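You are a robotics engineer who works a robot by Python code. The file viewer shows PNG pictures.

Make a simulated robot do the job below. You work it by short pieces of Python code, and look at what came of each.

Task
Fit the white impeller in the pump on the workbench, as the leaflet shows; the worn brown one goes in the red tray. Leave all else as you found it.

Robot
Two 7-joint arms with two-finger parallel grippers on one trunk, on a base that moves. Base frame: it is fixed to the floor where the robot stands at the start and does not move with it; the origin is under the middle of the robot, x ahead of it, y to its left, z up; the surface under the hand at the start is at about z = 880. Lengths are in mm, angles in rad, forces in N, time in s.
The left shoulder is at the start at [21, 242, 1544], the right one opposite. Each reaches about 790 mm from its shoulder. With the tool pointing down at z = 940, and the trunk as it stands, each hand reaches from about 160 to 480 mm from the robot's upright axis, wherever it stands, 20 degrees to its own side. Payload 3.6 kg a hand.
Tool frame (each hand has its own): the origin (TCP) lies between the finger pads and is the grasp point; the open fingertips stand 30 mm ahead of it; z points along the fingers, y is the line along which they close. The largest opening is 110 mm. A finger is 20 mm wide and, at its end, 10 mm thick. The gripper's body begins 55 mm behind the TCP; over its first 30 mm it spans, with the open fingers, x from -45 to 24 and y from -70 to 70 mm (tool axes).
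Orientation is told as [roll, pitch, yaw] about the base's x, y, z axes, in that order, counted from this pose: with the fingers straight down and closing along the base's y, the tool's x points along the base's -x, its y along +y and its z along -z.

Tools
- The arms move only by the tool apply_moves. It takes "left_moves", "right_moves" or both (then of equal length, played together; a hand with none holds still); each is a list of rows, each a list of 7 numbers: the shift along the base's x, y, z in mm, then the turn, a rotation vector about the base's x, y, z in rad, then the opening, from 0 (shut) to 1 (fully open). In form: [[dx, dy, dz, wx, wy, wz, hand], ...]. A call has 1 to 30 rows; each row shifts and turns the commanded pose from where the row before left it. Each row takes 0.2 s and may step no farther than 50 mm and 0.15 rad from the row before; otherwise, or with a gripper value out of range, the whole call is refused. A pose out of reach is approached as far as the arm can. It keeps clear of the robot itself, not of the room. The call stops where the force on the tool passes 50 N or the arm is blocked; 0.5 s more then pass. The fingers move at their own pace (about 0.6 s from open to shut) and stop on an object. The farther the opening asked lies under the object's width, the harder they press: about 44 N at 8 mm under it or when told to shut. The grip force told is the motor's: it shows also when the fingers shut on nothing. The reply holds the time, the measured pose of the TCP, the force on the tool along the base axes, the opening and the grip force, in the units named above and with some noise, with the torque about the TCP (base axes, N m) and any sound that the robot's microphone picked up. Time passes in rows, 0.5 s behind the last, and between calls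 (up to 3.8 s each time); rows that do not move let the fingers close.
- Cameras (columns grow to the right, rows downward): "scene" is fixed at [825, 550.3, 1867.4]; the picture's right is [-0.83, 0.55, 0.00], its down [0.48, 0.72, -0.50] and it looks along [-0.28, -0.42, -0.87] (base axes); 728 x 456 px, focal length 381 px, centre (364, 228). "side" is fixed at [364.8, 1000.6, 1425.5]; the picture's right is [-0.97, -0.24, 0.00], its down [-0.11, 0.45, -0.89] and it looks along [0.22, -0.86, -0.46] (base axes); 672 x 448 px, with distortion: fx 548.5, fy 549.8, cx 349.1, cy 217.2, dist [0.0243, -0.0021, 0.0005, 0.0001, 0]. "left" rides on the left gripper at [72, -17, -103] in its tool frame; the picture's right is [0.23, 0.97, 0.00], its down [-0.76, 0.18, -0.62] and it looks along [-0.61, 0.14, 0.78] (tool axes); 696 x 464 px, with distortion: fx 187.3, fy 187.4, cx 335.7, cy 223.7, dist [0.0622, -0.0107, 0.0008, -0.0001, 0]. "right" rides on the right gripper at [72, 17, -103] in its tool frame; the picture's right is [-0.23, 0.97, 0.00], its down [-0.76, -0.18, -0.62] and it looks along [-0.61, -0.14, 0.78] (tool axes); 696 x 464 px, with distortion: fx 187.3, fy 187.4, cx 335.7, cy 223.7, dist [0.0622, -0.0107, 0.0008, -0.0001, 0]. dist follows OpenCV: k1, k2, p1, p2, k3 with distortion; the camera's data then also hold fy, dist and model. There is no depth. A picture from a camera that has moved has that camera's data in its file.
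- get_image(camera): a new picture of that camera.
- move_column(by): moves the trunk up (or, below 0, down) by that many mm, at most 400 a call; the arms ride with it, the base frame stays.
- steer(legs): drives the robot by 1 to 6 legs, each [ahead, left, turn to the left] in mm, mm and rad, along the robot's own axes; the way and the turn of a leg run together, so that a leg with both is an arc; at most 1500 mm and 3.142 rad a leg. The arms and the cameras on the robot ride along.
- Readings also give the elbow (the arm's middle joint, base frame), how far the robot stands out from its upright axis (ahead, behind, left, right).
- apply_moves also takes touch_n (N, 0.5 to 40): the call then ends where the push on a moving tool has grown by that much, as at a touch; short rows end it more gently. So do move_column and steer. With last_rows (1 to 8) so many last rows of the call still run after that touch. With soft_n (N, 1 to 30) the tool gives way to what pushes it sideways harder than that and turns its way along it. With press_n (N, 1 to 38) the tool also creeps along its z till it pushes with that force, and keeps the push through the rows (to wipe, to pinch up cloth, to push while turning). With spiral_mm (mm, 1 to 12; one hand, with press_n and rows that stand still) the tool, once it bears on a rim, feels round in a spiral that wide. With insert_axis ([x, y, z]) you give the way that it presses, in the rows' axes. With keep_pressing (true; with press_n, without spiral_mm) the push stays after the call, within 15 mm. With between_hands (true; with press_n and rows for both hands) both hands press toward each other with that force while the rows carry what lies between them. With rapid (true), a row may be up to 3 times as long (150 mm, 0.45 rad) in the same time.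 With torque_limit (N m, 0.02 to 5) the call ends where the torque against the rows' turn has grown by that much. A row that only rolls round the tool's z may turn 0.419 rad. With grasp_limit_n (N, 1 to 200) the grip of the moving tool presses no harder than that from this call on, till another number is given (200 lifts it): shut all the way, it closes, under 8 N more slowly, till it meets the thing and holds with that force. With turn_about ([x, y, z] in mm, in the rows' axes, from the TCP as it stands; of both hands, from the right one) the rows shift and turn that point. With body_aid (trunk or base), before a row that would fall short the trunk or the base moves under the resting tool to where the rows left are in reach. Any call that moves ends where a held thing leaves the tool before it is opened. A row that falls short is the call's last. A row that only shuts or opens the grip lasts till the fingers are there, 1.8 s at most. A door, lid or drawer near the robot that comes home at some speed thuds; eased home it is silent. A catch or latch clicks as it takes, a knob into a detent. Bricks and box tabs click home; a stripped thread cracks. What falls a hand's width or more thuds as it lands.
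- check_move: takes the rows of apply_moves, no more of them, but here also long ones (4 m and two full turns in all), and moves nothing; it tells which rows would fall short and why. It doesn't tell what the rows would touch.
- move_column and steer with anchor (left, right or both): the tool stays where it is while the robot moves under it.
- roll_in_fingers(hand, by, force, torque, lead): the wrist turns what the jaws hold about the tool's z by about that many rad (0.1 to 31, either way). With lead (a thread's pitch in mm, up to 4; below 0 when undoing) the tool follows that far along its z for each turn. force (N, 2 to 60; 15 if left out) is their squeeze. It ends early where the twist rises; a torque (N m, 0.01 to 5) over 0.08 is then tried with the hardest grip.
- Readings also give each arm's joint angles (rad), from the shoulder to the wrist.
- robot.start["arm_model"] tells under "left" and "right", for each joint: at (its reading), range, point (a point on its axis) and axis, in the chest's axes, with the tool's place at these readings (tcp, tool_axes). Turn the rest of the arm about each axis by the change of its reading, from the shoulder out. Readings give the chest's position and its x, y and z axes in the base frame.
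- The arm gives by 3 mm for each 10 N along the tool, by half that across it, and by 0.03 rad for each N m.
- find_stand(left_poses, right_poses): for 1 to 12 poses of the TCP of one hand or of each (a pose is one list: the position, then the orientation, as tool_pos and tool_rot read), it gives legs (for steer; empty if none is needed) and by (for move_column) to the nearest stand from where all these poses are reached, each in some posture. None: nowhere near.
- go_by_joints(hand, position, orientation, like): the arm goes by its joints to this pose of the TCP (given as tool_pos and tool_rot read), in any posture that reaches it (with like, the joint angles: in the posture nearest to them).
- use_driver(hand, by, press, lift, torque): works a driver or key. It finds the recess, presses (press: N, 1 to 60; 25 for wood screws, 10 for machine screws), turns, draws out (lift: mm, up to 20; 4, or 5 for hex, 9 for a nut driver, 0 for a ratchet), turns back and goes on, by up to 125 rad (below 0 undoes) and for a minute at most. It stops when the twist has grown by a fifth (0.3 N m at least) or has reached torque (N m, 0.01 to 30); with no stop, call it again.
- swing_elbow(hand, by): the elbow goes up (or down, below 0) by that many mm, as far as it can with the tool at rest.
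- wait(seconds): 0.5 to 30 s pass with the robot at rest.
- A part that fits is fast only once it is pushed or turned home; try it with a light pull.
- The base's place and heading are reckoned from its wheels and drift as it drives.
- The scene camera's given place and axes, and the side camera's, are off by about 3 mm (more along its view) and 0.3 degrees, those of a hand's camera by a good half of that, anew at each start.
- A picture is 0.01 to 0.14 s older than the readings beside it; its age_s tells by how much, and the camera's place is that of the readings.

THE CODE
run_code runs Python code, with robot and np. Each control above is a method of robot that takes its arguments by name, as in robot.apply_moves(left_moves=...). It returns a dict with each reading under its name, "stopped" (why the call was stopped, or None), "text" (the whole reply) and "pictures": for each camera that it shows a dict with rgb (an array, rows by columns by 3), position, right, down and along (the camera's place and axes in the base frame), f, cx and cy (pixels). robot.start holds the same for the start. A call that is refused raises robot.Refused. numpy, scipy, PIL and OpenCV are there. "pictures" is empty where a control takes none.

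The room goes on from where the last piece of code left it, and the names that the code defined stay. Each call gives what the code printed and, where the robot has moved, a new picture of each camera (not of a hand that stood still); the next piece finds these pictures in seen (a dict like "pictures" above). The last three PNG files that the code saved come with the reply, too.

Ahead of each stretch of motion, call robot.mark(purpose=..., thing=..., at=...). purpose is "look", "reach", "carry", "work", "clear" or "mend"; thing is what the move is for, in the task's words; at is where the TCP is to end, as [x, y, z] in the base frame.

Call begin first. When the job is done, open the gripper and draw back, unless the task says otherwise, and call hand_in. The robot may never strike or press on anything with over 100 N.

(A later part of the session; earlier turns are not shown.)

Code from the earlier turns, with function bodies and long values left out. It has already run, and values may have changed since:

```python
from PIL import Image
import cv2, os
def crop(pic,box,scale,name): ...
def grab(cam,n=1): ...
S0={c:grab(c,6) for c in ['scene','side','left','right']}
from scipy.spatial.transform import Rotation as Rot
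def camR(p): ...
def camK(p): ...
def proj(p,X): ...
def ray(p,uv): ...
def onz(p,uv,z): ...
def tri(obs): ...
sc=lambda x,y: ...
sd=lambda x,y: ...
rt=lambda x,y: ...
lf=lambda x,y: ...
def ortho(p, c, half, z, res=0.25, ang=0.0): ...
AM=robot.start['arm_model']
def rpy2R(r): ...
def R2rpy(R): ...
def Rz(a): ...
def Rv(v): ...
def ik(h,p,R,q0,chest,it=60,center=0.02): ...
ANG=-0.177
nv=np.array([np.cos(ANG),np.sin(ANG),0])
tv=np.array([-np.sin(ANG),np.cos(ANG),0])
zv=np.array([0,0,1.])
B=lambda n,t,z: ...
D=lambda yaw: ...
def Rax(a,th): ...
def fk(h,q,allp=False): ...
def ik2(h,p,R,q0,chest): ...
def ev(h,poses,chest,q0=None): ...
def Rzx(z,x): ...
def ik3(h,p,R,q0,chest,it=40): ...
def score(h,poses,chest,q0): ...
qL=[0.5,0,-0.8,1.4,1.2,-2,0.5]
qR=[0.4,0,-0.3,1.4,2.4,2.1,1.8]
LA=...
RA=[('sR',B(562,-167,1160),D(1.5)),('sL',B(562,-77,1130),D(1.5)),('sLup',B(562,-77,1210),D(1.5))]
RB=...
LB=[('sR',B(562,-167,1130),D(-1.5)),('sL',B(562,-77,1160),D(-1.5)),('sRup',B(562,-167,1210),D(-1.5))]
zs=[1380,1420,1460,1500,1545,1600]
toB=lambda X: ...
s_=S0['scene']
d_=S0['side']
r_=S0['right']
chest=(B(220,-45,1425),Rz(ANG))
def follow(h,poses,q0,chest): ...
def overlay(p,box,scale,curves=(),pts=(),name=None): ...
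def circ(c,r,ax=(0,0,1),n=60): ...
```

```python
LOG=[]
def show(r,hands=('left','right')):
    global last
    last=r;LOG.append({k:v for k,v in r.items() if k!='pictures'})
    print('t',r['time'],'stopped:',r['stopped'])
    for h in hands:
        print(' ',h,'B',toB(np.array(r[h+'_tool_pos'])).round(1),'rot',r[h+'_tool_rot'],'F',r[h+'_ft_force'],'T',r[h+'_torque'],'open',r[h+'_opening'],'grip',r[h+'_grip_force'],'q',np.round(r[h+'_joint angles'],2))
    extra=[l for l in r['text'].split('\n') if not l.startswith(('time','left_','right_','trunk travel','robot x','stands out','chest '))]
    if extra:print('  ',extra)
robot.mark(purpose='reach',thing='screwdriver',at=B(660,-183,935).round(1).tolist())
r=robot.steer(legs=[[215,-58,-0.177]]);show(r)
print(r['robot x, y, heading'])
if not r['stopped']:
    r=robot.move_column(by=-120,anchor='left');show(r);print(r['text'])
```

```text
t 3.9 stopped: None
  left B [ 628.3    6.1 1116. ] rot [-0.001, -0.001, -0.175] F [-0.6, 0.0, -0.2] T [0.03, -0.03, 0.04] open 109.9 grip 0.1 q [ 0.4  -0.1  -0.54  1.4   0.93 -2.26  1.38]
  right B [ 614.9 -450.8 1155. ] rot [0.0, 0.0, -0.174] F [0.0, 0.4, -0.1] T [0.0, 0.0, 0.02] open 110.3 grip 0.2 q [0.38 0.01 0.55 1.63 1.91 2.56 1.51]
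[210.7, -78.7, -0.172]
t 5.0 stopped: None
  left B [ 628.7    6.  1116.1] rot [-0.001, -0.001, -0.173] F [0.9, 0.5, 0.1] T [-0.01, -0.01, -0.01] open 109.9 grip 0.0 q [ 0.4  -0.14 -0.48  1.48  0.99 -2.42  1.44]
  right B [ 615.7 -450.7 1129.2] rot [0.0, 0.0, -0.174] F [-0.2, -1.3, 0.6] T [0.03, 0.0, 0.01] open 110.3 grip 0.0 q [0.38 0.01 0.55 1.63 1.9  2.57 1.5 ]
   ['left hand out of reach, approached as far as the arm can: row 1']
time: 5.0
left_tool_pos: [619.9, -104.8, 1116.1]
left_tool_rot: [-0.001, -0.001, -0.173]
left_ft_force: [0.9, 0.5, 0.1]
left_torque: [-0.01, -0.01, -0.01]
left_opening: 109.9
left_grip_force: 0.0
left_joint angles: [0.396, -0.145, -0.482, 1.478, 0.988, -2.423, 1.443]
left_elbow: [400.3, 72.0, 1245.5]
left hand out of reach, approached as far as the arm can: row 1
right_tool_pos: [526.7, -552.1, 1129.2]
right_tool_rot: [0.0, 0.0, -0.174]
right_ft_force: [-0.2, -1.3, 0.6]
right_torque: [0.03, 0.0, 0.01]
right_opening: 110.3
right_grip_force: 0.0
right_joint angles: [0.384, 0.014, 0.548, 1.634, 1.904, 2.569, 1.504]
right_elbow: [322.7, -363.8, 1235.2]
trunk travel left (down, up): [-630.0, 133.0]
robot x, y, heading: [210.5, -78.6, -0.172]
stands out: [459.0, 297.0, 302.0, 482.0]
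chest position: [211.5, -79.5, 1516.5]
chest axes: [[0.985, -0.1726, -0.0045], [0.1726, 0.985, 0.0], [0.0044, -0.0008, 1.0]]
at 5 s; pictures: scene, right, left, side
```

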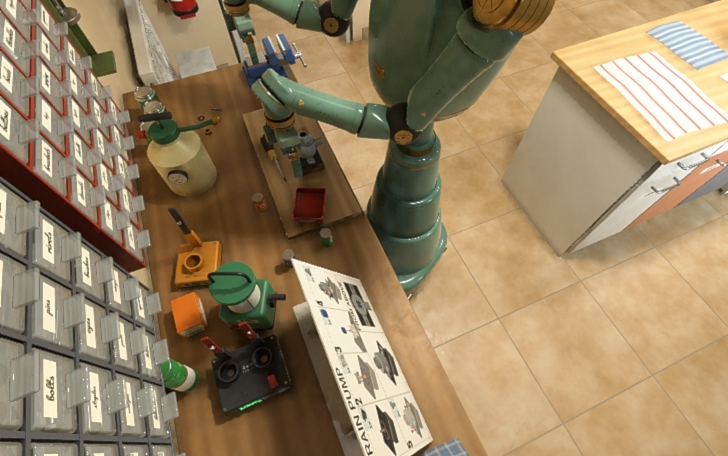

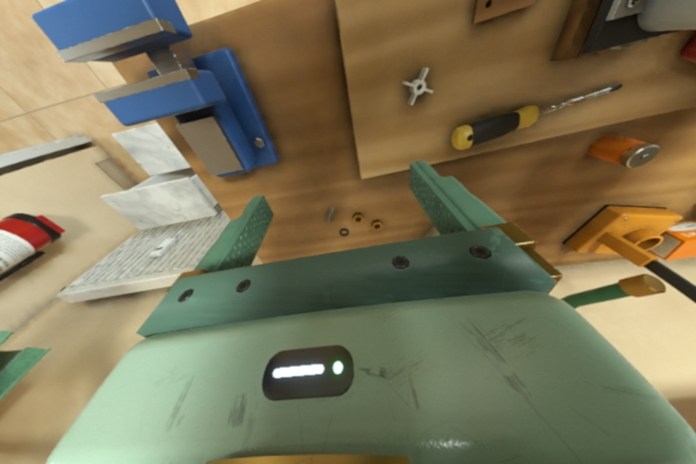

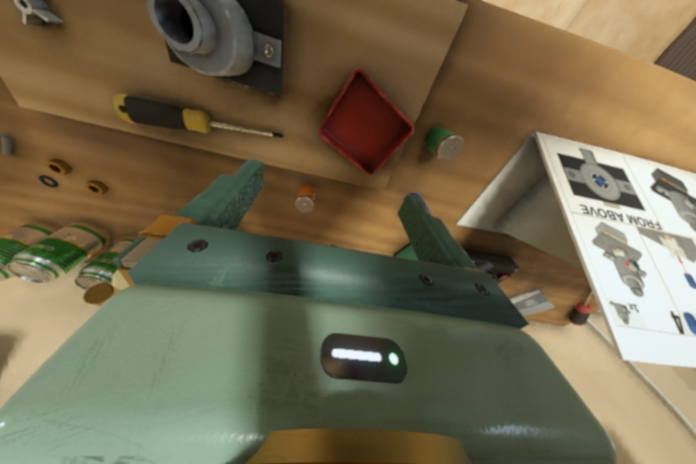

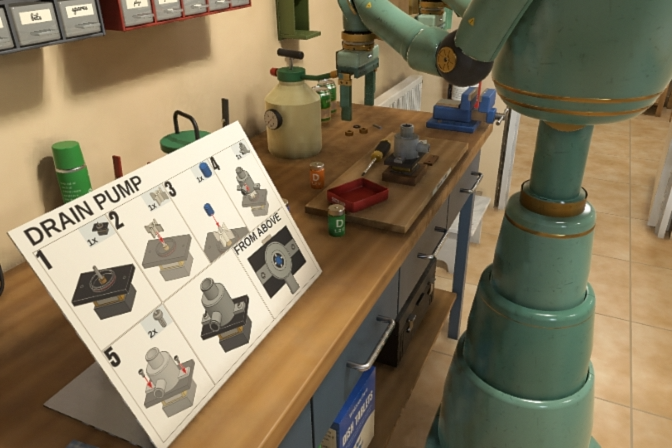

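```python
S1={c:grab(c,4) for c in ['scene','side','left','right']};ST1=dict(last)
def pose(h,r=None):
    r=r or last;return np.array(r[h+'_tool_pos'],float),rpy2R(r[h+'_tool_rot'])
def chk(h,wps,op=0.5):
    p,R=pose(h);rows=[]
    for p1,R1 in wps:
        rows.append([*(p1-p),*Rot.from_matrix(R1@R.T).as_rotvec(),op]);p,R=p1,R1
    r=robot.check_move(**{h+'_moves':[[float(x) for x in w] for w in rows]});print(h,r['text'])
    return r
RRh=Rzx(np.cos(0.26)*nv+np.sin(0.26)*tv,zv)
r=chk('right',[(B(655,-190,1040),D(1.5)),(B(660,-183,935),D(1.5)),(B(650,-170,1080),D(1.5)),(B(640,-30,1110),RRh)])
print(r.keys())
chk('right',[(B(562,-122,1090),D(0.8)),(B(562,-122,990),D(0.8)),(B(562,-122,1090),D(0.8)),(B(605,25,1000),D(1.2)),(B(605,25,945),D(1.2)),(B(587,-329,1000),D(0.8)),(B(587,-329,935),D(0.8))])
chk('left',[(B(640,-30,1240),D(-1.3)),(B(640,-30,1160),D(-1.3)),(B(562,-77,1210),D(-0.5)),(B(562,-77,1130),D(-0.5)),(B(562,-167,1210),D(-0.5)),(B(562,-167,1130),D(-0.5))])
P6=lambda p,R:[float(x) for x in [*p,*R2rpy(R)]]
print(robot.find_stand(left_poses=[P6(B(562,-77,1130),D(-0.5)),P6(B(562,-167,1130),D(-0.5)),P6(B(562,-167,1200),D(-0.5))],right_poses=[P6(B(660,-183,935),D(1.5)),P6(B(562,-122,990),D(0.8)),P6(B(562,-122,1080),D(0.8)),P6(B(587,-329,935),D(0.8)),P6(B(605,25,945),D(1.2))])['text'])
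```

```text
right right hand would fall short: row 4 (row 4: the arm would meet the other arm; short by 88.0 mm and 1.414 rad; another posture of the arm reaches the last pose; with body_aid the robot looks for a place from which the rows are in reach)
dict_keys(['stopped', 'text', 'right hand would fall short', 'pictures'])
right right hand would fall short: row 4, 5, 6 (row 4: the arm would meet the other arm; short by 116.0 mm and 0.262 rad; another posture of the arm reaches the last pose; with body_aid the robot looks for a place from which the rows are in reach)
left every row is in reach
legs: [[0.0, -75.0, 0.0]]
by: -400.0
at 5 s; pictures: scene, side
```

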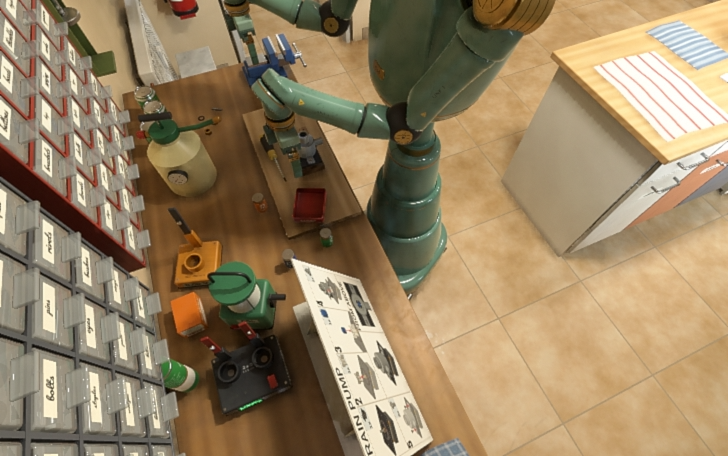

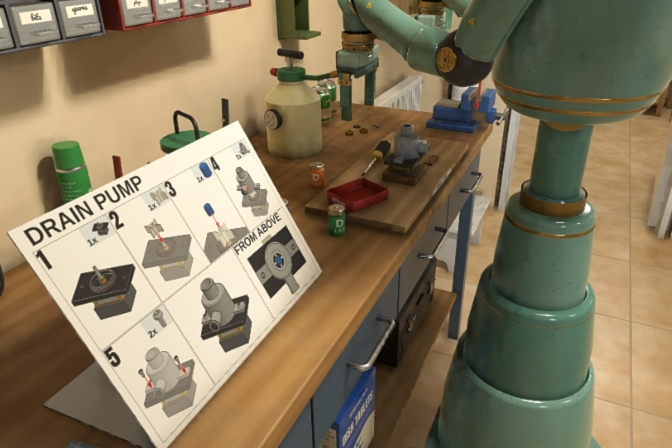

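```python
def chk2(L,Rr,opl=0.5,opr=0.5):
    kw={}
    for h,wps,op in (('left',L,opl),('right',Rr,opr)):
        p,R=pose(h);rows=[]
        for w in wps:
            p1,R1=(p,R) if w is None else w
            rows.append([float(x) for x in [*(p1-p),*Rot.from_matrix(R1@R.T).as_rotvec(),op]]);p,R=p1,R1
        kw[h+'_moves']=rows
    r=robot.check_move(**kw);print(r['text'])
chk2([None,None,(B(640,0,1200),D(-0.6)),(B(640,-30,1250),D(-1.31)),(B(640,-30,1160),D(-1.31))],[(B(655,-190,1040),D(1.5)),(B(660,-183,935),D(1.5)),(B(650,-170,1080),D(1.5)),(B(640,-30,1110),RRh),None],0.45,0.25)
chk2([(B(520,220,1200),D(-0.5))]+[None]*6,[(B(562,-122,1090),D(0.8)),(B(562,-122,990),D(0.8)),(B(562,-122,1090),D(0.8)),(B(605,25,1000),D(1.2)),(B(605,25,945),D(1.2)),(B(587,-329,1000),D(0.8)),(B(587,-329,935),D(0.8))])
crop(S1['left'],(90,0,320,160),6,'a.png')
crop(S1['right'],(390,0,660,170),5.5,'b.png')
crop(S1['left'],(526,120,696,380),5,'c.png').rotate(180).save('c.png')
```

```text
left hand would fall short: row 4 (row 4: the arm would meet the other arm; short by 47.0 mm and 0.593 rad; another posture of the arm reaches the last pose; with body_aid the robot looks for a place from which the rows are in reach)
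right hand would fall short: row 4 (row 4: the arm would meet the other arm; short by 114.0 mm and 1.833 rad; another posture of the arm reaches the last pose; with body_aid the robot looks for a place from which the rows are in reach)
right hand would fall short: row 4, 5, 6 (row 4: the arm would meet the robot's body; short by 98.0 mm and 0.209 rad; another posture of the arm reaches the last pose; with body_aid the robot looks for a place from which the rows are in reach)
at 5 s; pictures: scene, side, a.png, b.png, c.png
```

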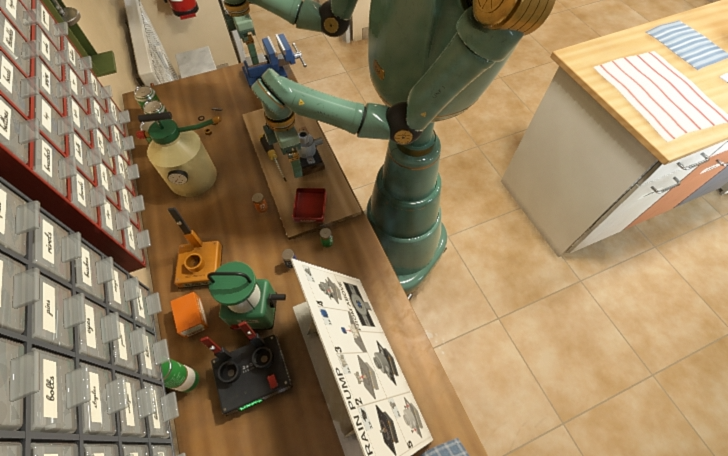

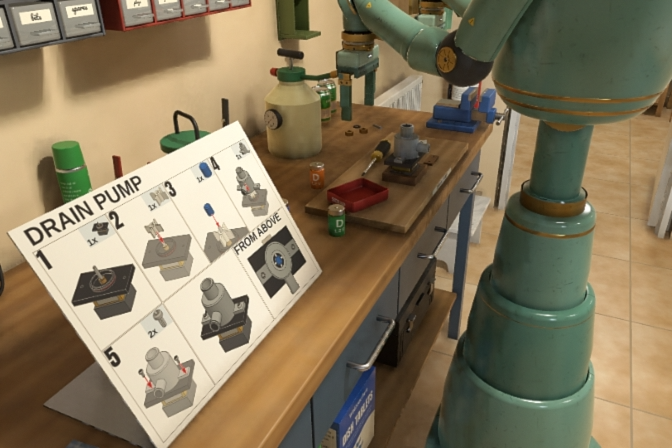

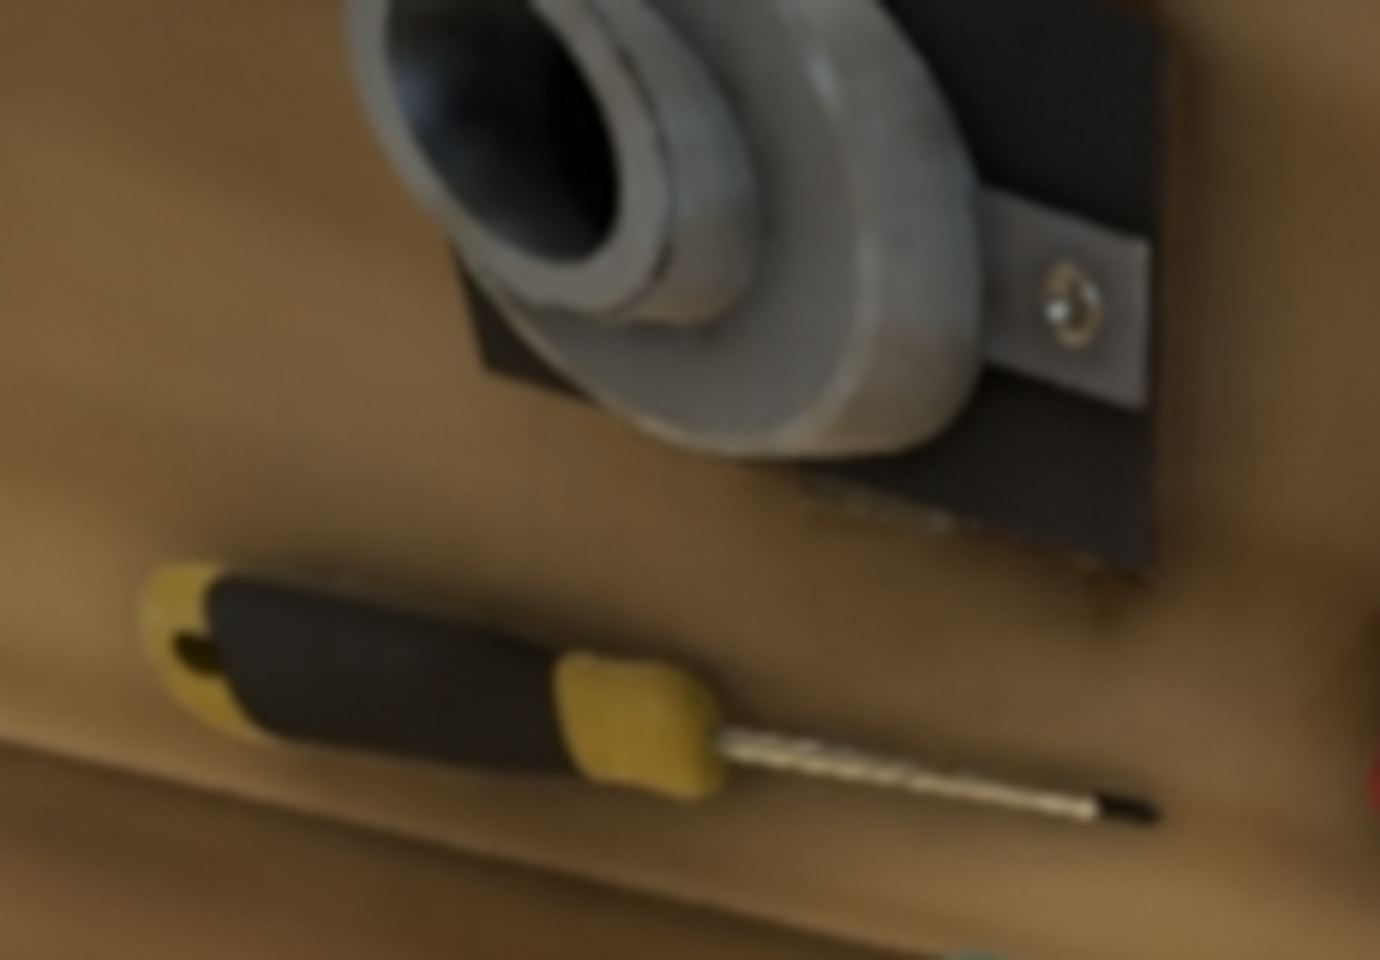

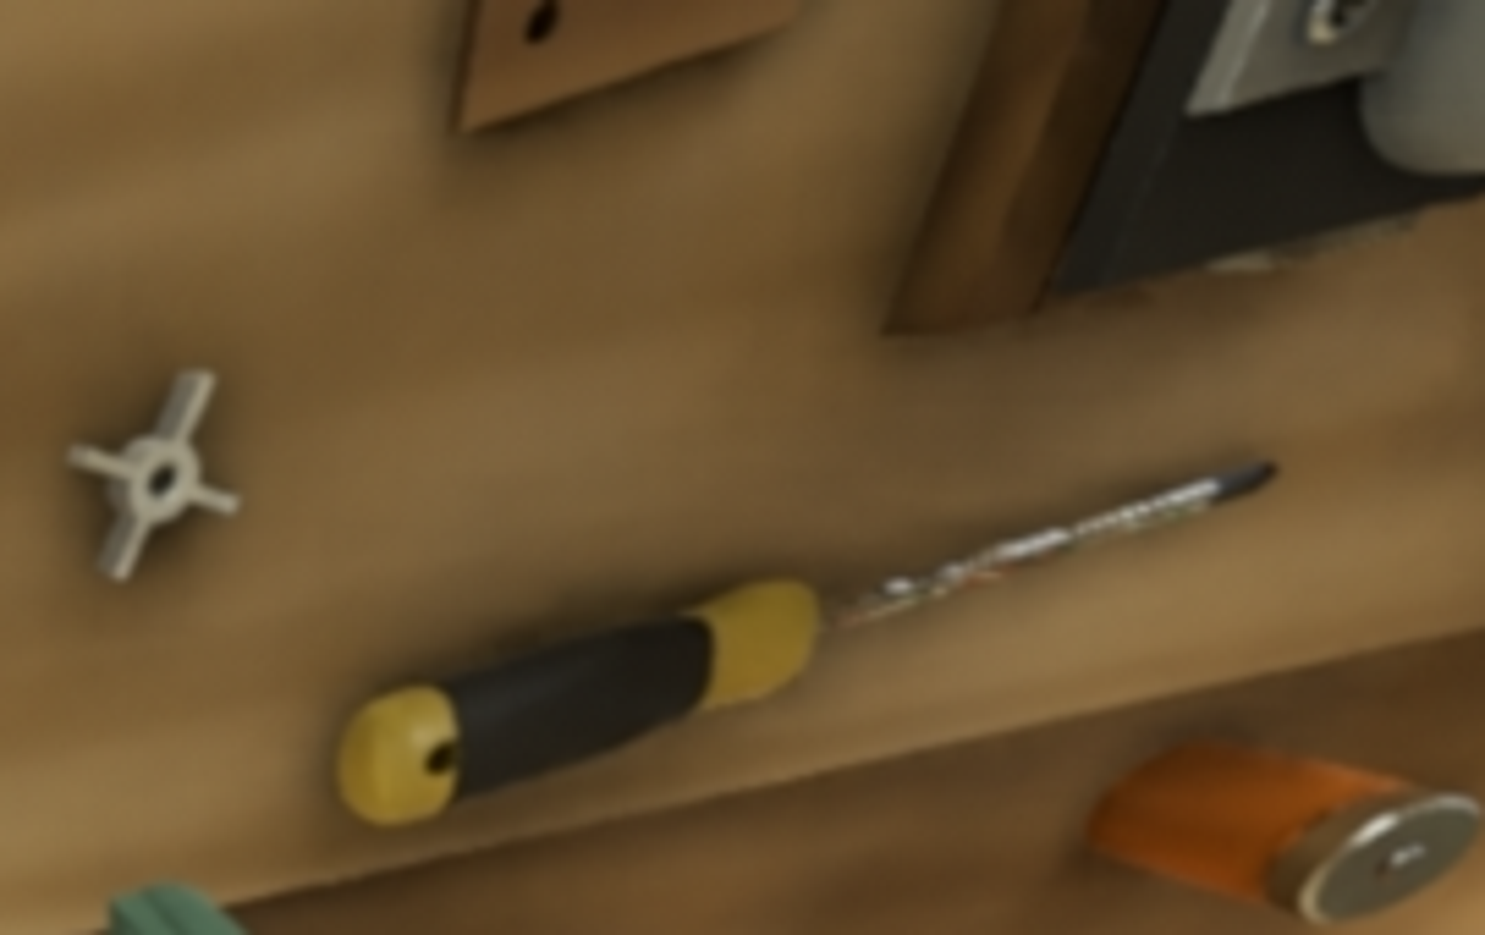

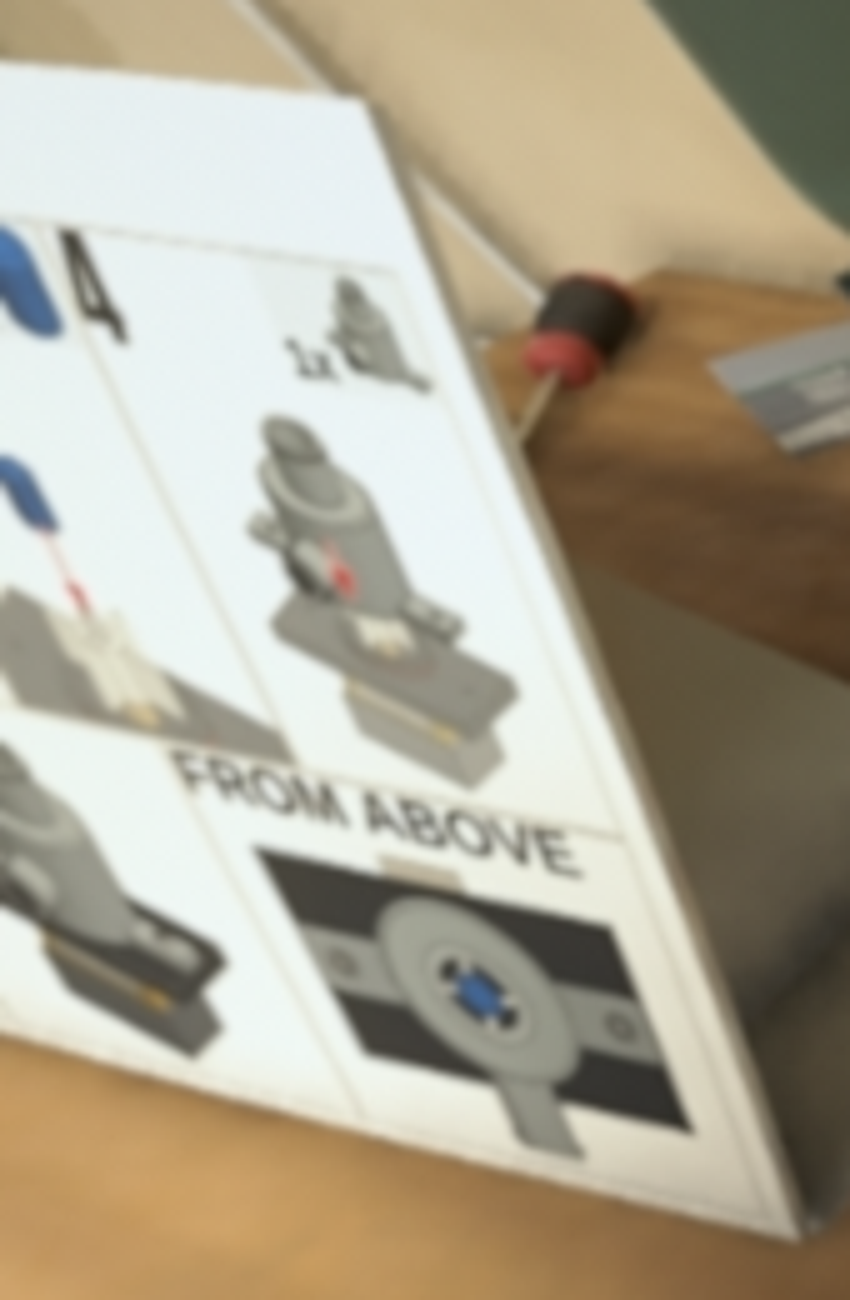

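```python
pick=[(B(655,-190,1040),D(1.5)),(B(660,-183,935),D(1.5)),(B(650,-170,1080),D(1.5))]
for a in [0,0.26,0.6]:
  for Ph in [B(640,-60,1110),B(620,-100,1170)]:
    RRh=Rzx(np.cos(a)*nv+np.sin(a)*tv,zv)
    print(a,toB(Ph))
    chk2([None,None,(B(630,60,1230),D(-0.6)),None,(Ph+zv*140,D(a-1.57)),(Ph+zv*52,D(a-1.57))],pick+[(Ph,RRh),None,None],0.45,0.25)
print('tray')
for lean in [0.3,0.5,0.7]:
  for dirv in [tv,(tv+nv*0.5)/1.118]:
    Rt=Rv(np.cross(-zv,dirv)*lean)@D(1.2)
    chk2([(B(520,220,1200),D(-0.5))]+[None]*5,[(B(562,-122,1090),D(0.8)),(B(562,-122,990),D(0.8)),(B(562,-122,1040),D(0.8)),(B(605,20,990),Rt),(B(600,10,945),Rt),(B(587,-329,935),D(0.8))])
```

```text
0 [ 640.  -60. 1110.]
every row is in reach
0 [ 620. -100. 1170.]
every row is in reach
0.26 [ 640.  -60. 1110.]
every row is in reach
0.26 [ 620. -100. 1170.]
every row is in reach
0.6 [ 640.  -60. 1110.]
every row is in reach
0.6 [ 620. -100. 1170.]
every row is in reach
tray
right hand would fall short: row 4, 5, 6 (row 4: the arm would meet the robot's body; short by 54.0 mm and 0.175 rad; another posture of the arm reaches the last pose; with body_aid the robot looks for a place from which the rows are in reach)
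right hand would fall short: row 4, 5, 6 (row 4: the arm would meet the robot's body; short by 36.0 mm and 0.105 rad; another posture of the arm reaches the last pose; with body_aid the robot looks for a place from which the rows are in reach)
right hand would fall short: row 4, 5, 6 (row 4: the arm would meet the robot's body; short by 70.0 mm and 0.297 rad; another posture of the arm reaches the last pose; with body_aid the robot looks for a place from which the rows are in reach)
right hand would fall short: row 4, 5, 6 (row 4: the arm would meet the robot's body; short by 56.0 mm and 0.227 rad; another posture of the arm reaches the last pose; with body_aid the robot looks for a place from which the rows are in reach)
right hand would fall short: row 4, 5, 6 (row 4: the arm would meet the robot's body; short by 87.0 mm and 0.454 rad; another posture of the arm reaches the last pose; with body_aid the robot looks for a place from which the rows are in reach)
right hand would fall short: row 4, 5, 6 (row 4: the arm would meet the robot's body; short by 74.0 mm and 0.367 rad; another posture of the arm reaches the last pose; with body_aid the robot looks for a place from which the rows are in reach)
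at 5 s; pictures: scene, side
```

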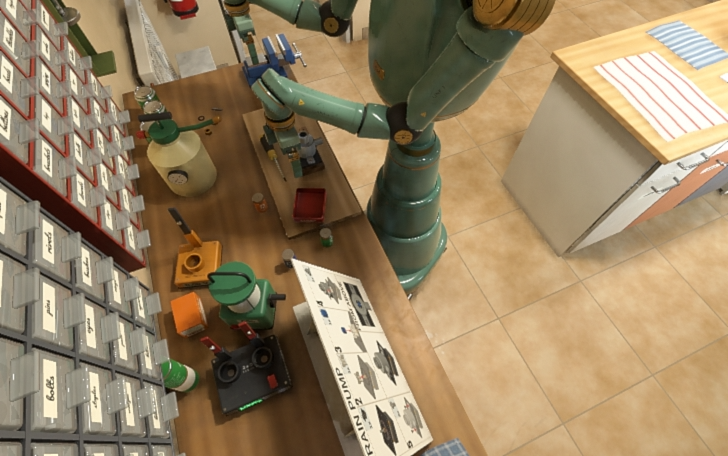

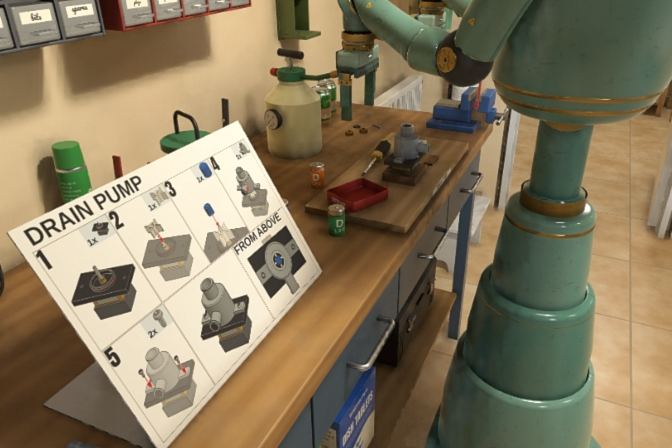

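```python
for lean,dirv in [(0,tv),(0.2,(tv+nv)/1.414),(0.3,nv),(0.45,nv),(0.4,(tv+nv)/1.414)]:
    Rt=Rv(np.cross(-zv,dirv)*lean)@D(1.2)
    chk2([(B(520,220,1200),D(-0.5))]+[None]*4,[(B(562,-122,1090),D(0.8)),(B(562,-122,990),D(0.8)),(B(620,-110,1050),D(0.8)),(B(625,20,1020),Rt),(B(625,20,945),Rt)])
    print('   ',robot.find_stand(right_poses=[P6(B(625,20,945),Rt)])['text'].replace('\n',' '))
def cpx(p,box,scale):
    return lambda x,y:(p,np.array([box[0]+(x+.5)/scale-.5,box[1]+(y+.5)/scale-.5]))
l1=cpx(S1['left'],(90,0),6);r1=cpx(S1['right'],(390,0),5.5)
for k,o in {'tip':[l1(1161,816),r1(1279,468)],'black':[l1(1098,806),r1(1217,488)],'hang':[l1(197,655),r1(440,759)]}.items():
    X,r=tri(o);print(k,toB(X),r)
```

```text
right hand would fall short: row 4, 5 (row 4: the arm would meet the robot's body; short by 54.0 mm and 0.175 rad; the last pose is in reach with the trunk moved by -400.0 mm; with body_aid the robot looks for a place from which the rows are in reach)
    legs: [] by: -400.0
right hand would fall short: row 4, 5 (row 4: the arm would meet the robot's body; short by 45.0 mm and 0.157 rad; the last pose is in reach with the trunk moved by -400.0 mm; with body_aid the robot looks for a place from which the rows are in reach)
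    legs: [[0.0, 0.0, 0.262]] by: -100.0
right hand would fall short: row 4, 5 (row 4: the arm would meet the robot's body; short by 56.0 mm and 0.209 rad; another posture of the arm reaches the last pose; with body_aid the robot looks for a place from which the rows are in reach)
    legs: [] by: -400.0
right hand would fall short: row 4, 5 (row 4: the arm would meet the robot's body; short by 67.0 mm and 0.314 rad; another posture of the arm reaches the last pose; with body_aid the robot looks for a place from which the rows are in reach)
    legs: [[0.0, 150.0, 0.0]] by: -100.0
right hand would fall short: row 4, 5 (row 4: the arm would meet the robot's body; short by 20.0 mm and 0.087 rad; another posture of the arm reaches the last pose; with body_aid the robot looks for a place from which the rows are in reach)
    legs: [[0.0, 75.0, 0.0]] by: -100.0
tip [649.237 -70.979 910.486] [-0.065  0.225 -0.043 -0.2  ]
black [649.624 -85.574 913.38 ] [-0.02   0.069 -0.014 -0.062]
hang [ 661.05  -260.374  934.598] [-0.101  0.372 -0.096 -0.435]
at 5 s; pictures: scene, side
```

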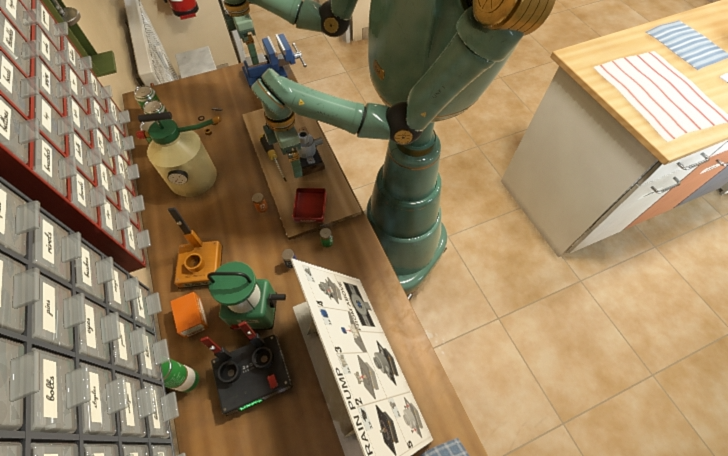

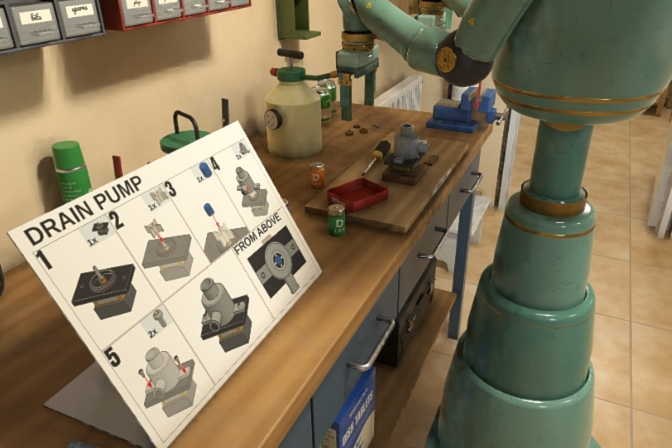

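```python
OP={'left':1.0,'right':1.0}
def dense(h,wps,blend=30):
    p,R=pose(h);K=[(p,R,OP[h])]
    for w in wps:K.append((np.array(w[0],float),w[1],w[2] if len(w)>2 else K[-1][2]))
    L=[max(np.linalg.norm(b[0]-a[0]),300*np.linalg.norm(Rot.from_matrix(b[1]@a[1].T).as_rotvec()),60*abs(b[2]-a[2]),1e-3) for a,b in zip(K,K[1:])]
    S=np.r_[0,np.cumsum(L)];N=800;s=np.linspace(0,S[-1],N);V=np.zeros((N,8))
    for j,x in enumerate(s):
        i=min(np.searchsorted(S,x,'right')-1,len(L)-1);u=(x-S[i])/L[i];a,b=K[i],K[i+1]
        q=Rot.from_matrix(Rv(Rot.from_matrix(b[1]@a[1].T).as_rotvec()*u)@a[1]).as_quat()
        if j and q@V[j-1,3:7]<0:q=-q
        V[j]=[*(a[0]+(b[0]-a[0])*u),*q,a[2]+(b[2]-a[2])*u]
    if len(L)>1 and blend>0:
        w=int(min(blend/S[-1]*N,N//2-1))
        if w>0:
            E=np.r_[2*V[0]-V[w:0:-1],V,2*V[-1]-V[-2:-w-2:-1]];k=np.ones(2*w+1)/(2*w+1)
            V=np.stack([np.convolve(E[:,c],k,'valid') for c in range(8)],1)
    return V,S[-1]
def plan(left=None,right=None,step=38,blend=30,hold=0):
    Vs={h:dense(h,w,blend) for h,w in (('left',left),('right',right)) if w}
    Lm=max(v[1] for v in Vs.values());n=min(30-hold,int(np.ceil(Lm/step))+(2 if Lm>step*0.5 else 0))
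    wt=np.ones(n)
    if n>=3:wt[0]=wt[-1]=0.35
    if n>=5:wt[1]=wt[-2]=0.75
    u=np.r_[0,np.cumsum(wt)]/wt.sum();kw={}
    for h,(V,L) in Vs.items():
        W=np.stack([np.interp(u,np.linspace(0,1,len(V)),V[:,c]) for c in range(8)],1);Q=Rot.from_quat(W[:,3:7])
        rows=[[float(x) for x in [*(W[i+1,:3]-W[i,:3]),*(Q[i+1]*Q[i].inv()).as_rotvec(),np.clip(round(W[i+1,7],4),0,1)]] for i in range(n)]
        kw[h+'_moves']=rows+[[0,0,0,0,0,0,rows[-1][6]]]*hold
    return kw
def run(kw,**k):
    r=robot.apply_moves(**kw,**k)
    for h in OP:
        if h+'_moves' in kw:OP[h]=kw[h+'_moves'][-1][6]
    show(r,[h for h in OP if h+'_moves' in kw]);return r
def go(left=None,right=None,step=38,blend=30,hold=0,check=True,**k):
    kw=plan(left,right,step,blend,hold)
    if check:
        c=robot.check_move(**kw)['text']
        if 'every row' not in c: raise RuntimeError(c)
    return run(kw,**k)
def grip(h,op,n=1,**k):
    return run({h+'_moves':[[0,0,0,0,0,0,op]]*n},**k)
robot.mark(purpose='reach',thing='screwdriver',at=B(656,-185,938).round(1).tolist())
Rs=Rzx(-zv,B(0.06,-1,0.05))
r=go(right=[(B(655,-205,1065),Rs,0.5),(B(656,-188,1000),Rs,0.5)])
S2={'right':grab('right',4),'left':grab('left',3)};ST2=dict(last)
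crop(S2['right'],(230,0,470,260),4.5,'a.png')
```

```text
t 8.7 stopped: None
  right B [ 653.7 -188.1  998.7] rot [-0.002, -0.002, 1.456] F [0.2, 0.0, -0.1] T [0.0, 0.04, -0.02] open 56.1 grip 0.0 q [ 0.34 -0.15 -0.08  1.16  2.45  1.83  1.07]
   ["right joints allow a turn about the tool's z of: [0.0, -4.363]"]
at 9 s; pictures: scene, right, side, a.png
```

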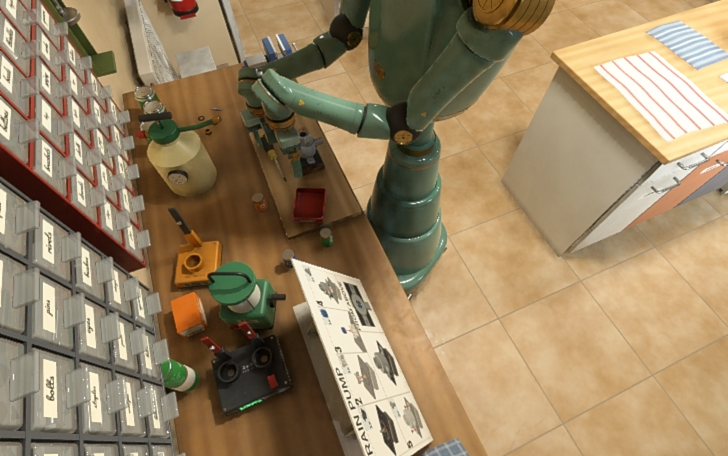

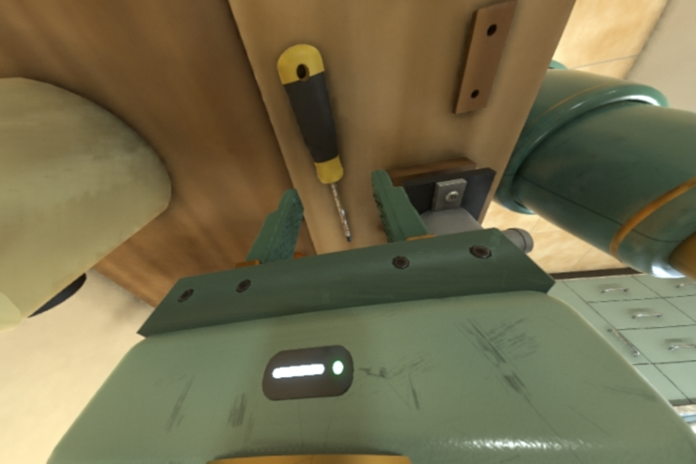

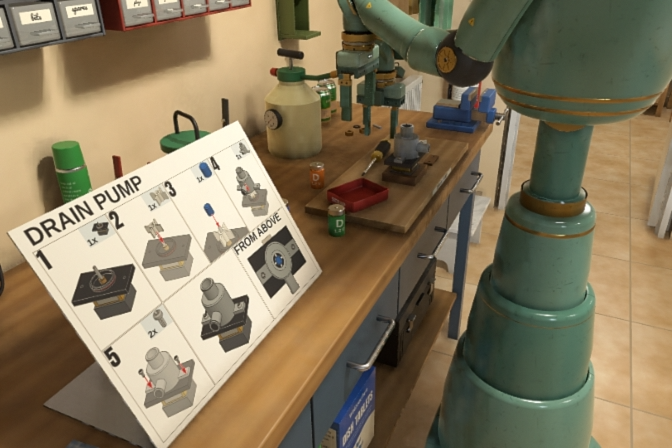

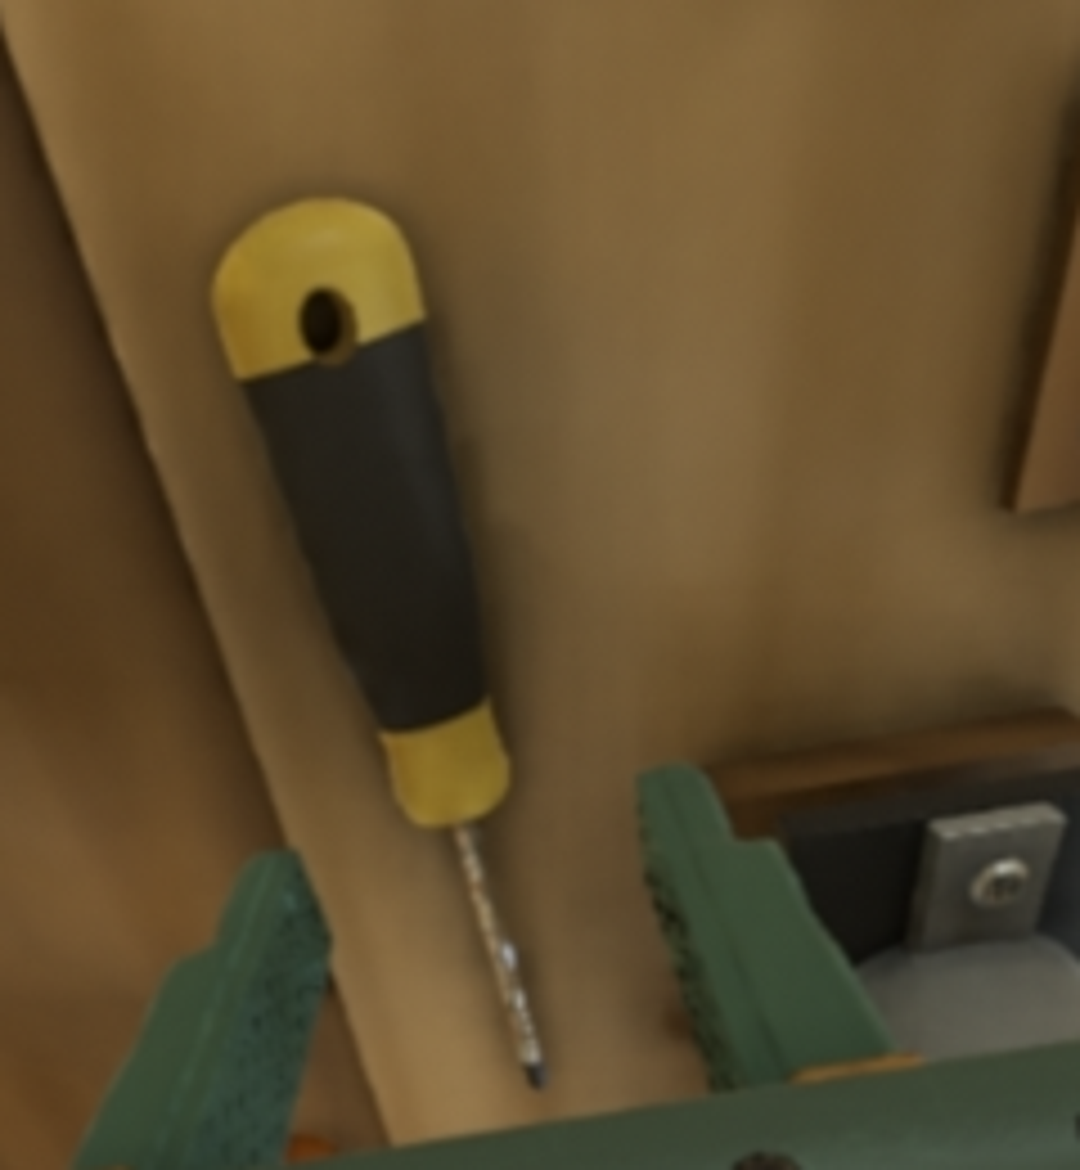

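```python
for S,ST in ((S0,robot.start),(S1,ST1),(S2,ST2)):
    for h in ['left','right']:
        p,R=pose(h,ST);print(h,R.T@(S[h]['position']-p),(camR(S[h])@R).ravel().round(4))
for h in ['left','right']:
    print([robot.get_image(camera=h)['pictures'][h]['position'] for i in range(3)], ST2['pictures'][h]['position'] if h in ST2['pictures'] else None)
print(robot.get_image(camera='right').keys())
print(ST2['text'])
crop(S2['left'],(90,0,320,160),6,'a.png')
crop(S2['right'],(420,0,560,240),5.5,'b.png')
crop(S2['right'],(230,150,450,280),7,'c.png')
```

```text
left [  70.182  -18.176 -105.482] [ 0.228  0.974 -0.002 -0.761  0.177 -0.624 -0.607  0.143  0.782]
right [  70.9     17.804 -103.682] [-0.227  0.974  0.001 -0.761 -0.177 -0.624 -0.608 -0.142  0.781]
left [  71.401  -16.152 -103.555] [ 0.226  0.974 -0.001 -0.763  0.177 -0.622 -0.606  0.141  0.783]
right [  73.748   18.106 -104.4  ] [-0.228  0.974 -0.001 -0.761 -0.179 -0.623 -0.607 -0.141  0.782]
left [  71.384  -16.25  -103.555] [ 0.227  0.974 -0.001 -0.763  0.176 -0.622 -0.606  0.142  0.783]
right [  72.698   17.46  -102.981] [-0.227  0.974 -0.004 -0.762 -0.18  -0.623 -0.607 -0.139  0.782]
[array([ 546.7, -108.4, 1219.1]), array([ 546.7, -108.4, 1219.1]), array([ 546.7, -108.4, 1219.1])] None
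[array([ 584.5, -370.7, 1101.5]), array([ 584.5, -370.7, 1101.5]), array([ 584.5, -370.7, 1101.5])] None
dict_keys(['stopped', 'text', 'taken', 'pictures'])
time: 8.7
left_tool_pos: [619.9, -104.8, 1115.6]
left_tool_rot: [-0.001, -0.001, -0.173]
left_ft_force: [0.4, -0.2, -0.7]
left_torque: [-0.01, -0.05, -0.06]
left_opening: 109.9
left_grip_force: 0.1
left_joint angles: [0.396, -0.145, -0.482, 1.478, 0.988, -2.424, 1.445]
left_elbow: [400.3, 72.0, 1245.5]
right_tool_pos: [610.4, -300.3, 998.7]
right_tool_rot: [-0.002, -0.002, 1.456]
right_ft_force: [0.2, 0.0, -0.1]
right_torque: [0.0, 0.04, -0.02]
right_opening: 56.1
right_grip_force: 0.0
right_joint angles: [0.339, -0.154, -0.08, 1.162, 2.449, 1.827, 1.07]
right_elbow: [322.1, -290.9, 1233.0]
right joints allow a turn about the tool's z of: [0.0, -4.363]
trunk travel left (down, up): [-630.0, 133.0]
robot x, y, heading: [210.5, -78.6, -0.172]
stands out: [491.0, 297.0, 302.0, 303.0]
chest position: [211.5, -79.8, 1516.1]
chest axes: [[0.985, -0.1726, -0.0045], [0.1726, 0.985, 0.0002], [0.0044, -0.001, 1.0]]
at 9 s; pictures: a.png, b.png, c.png
```

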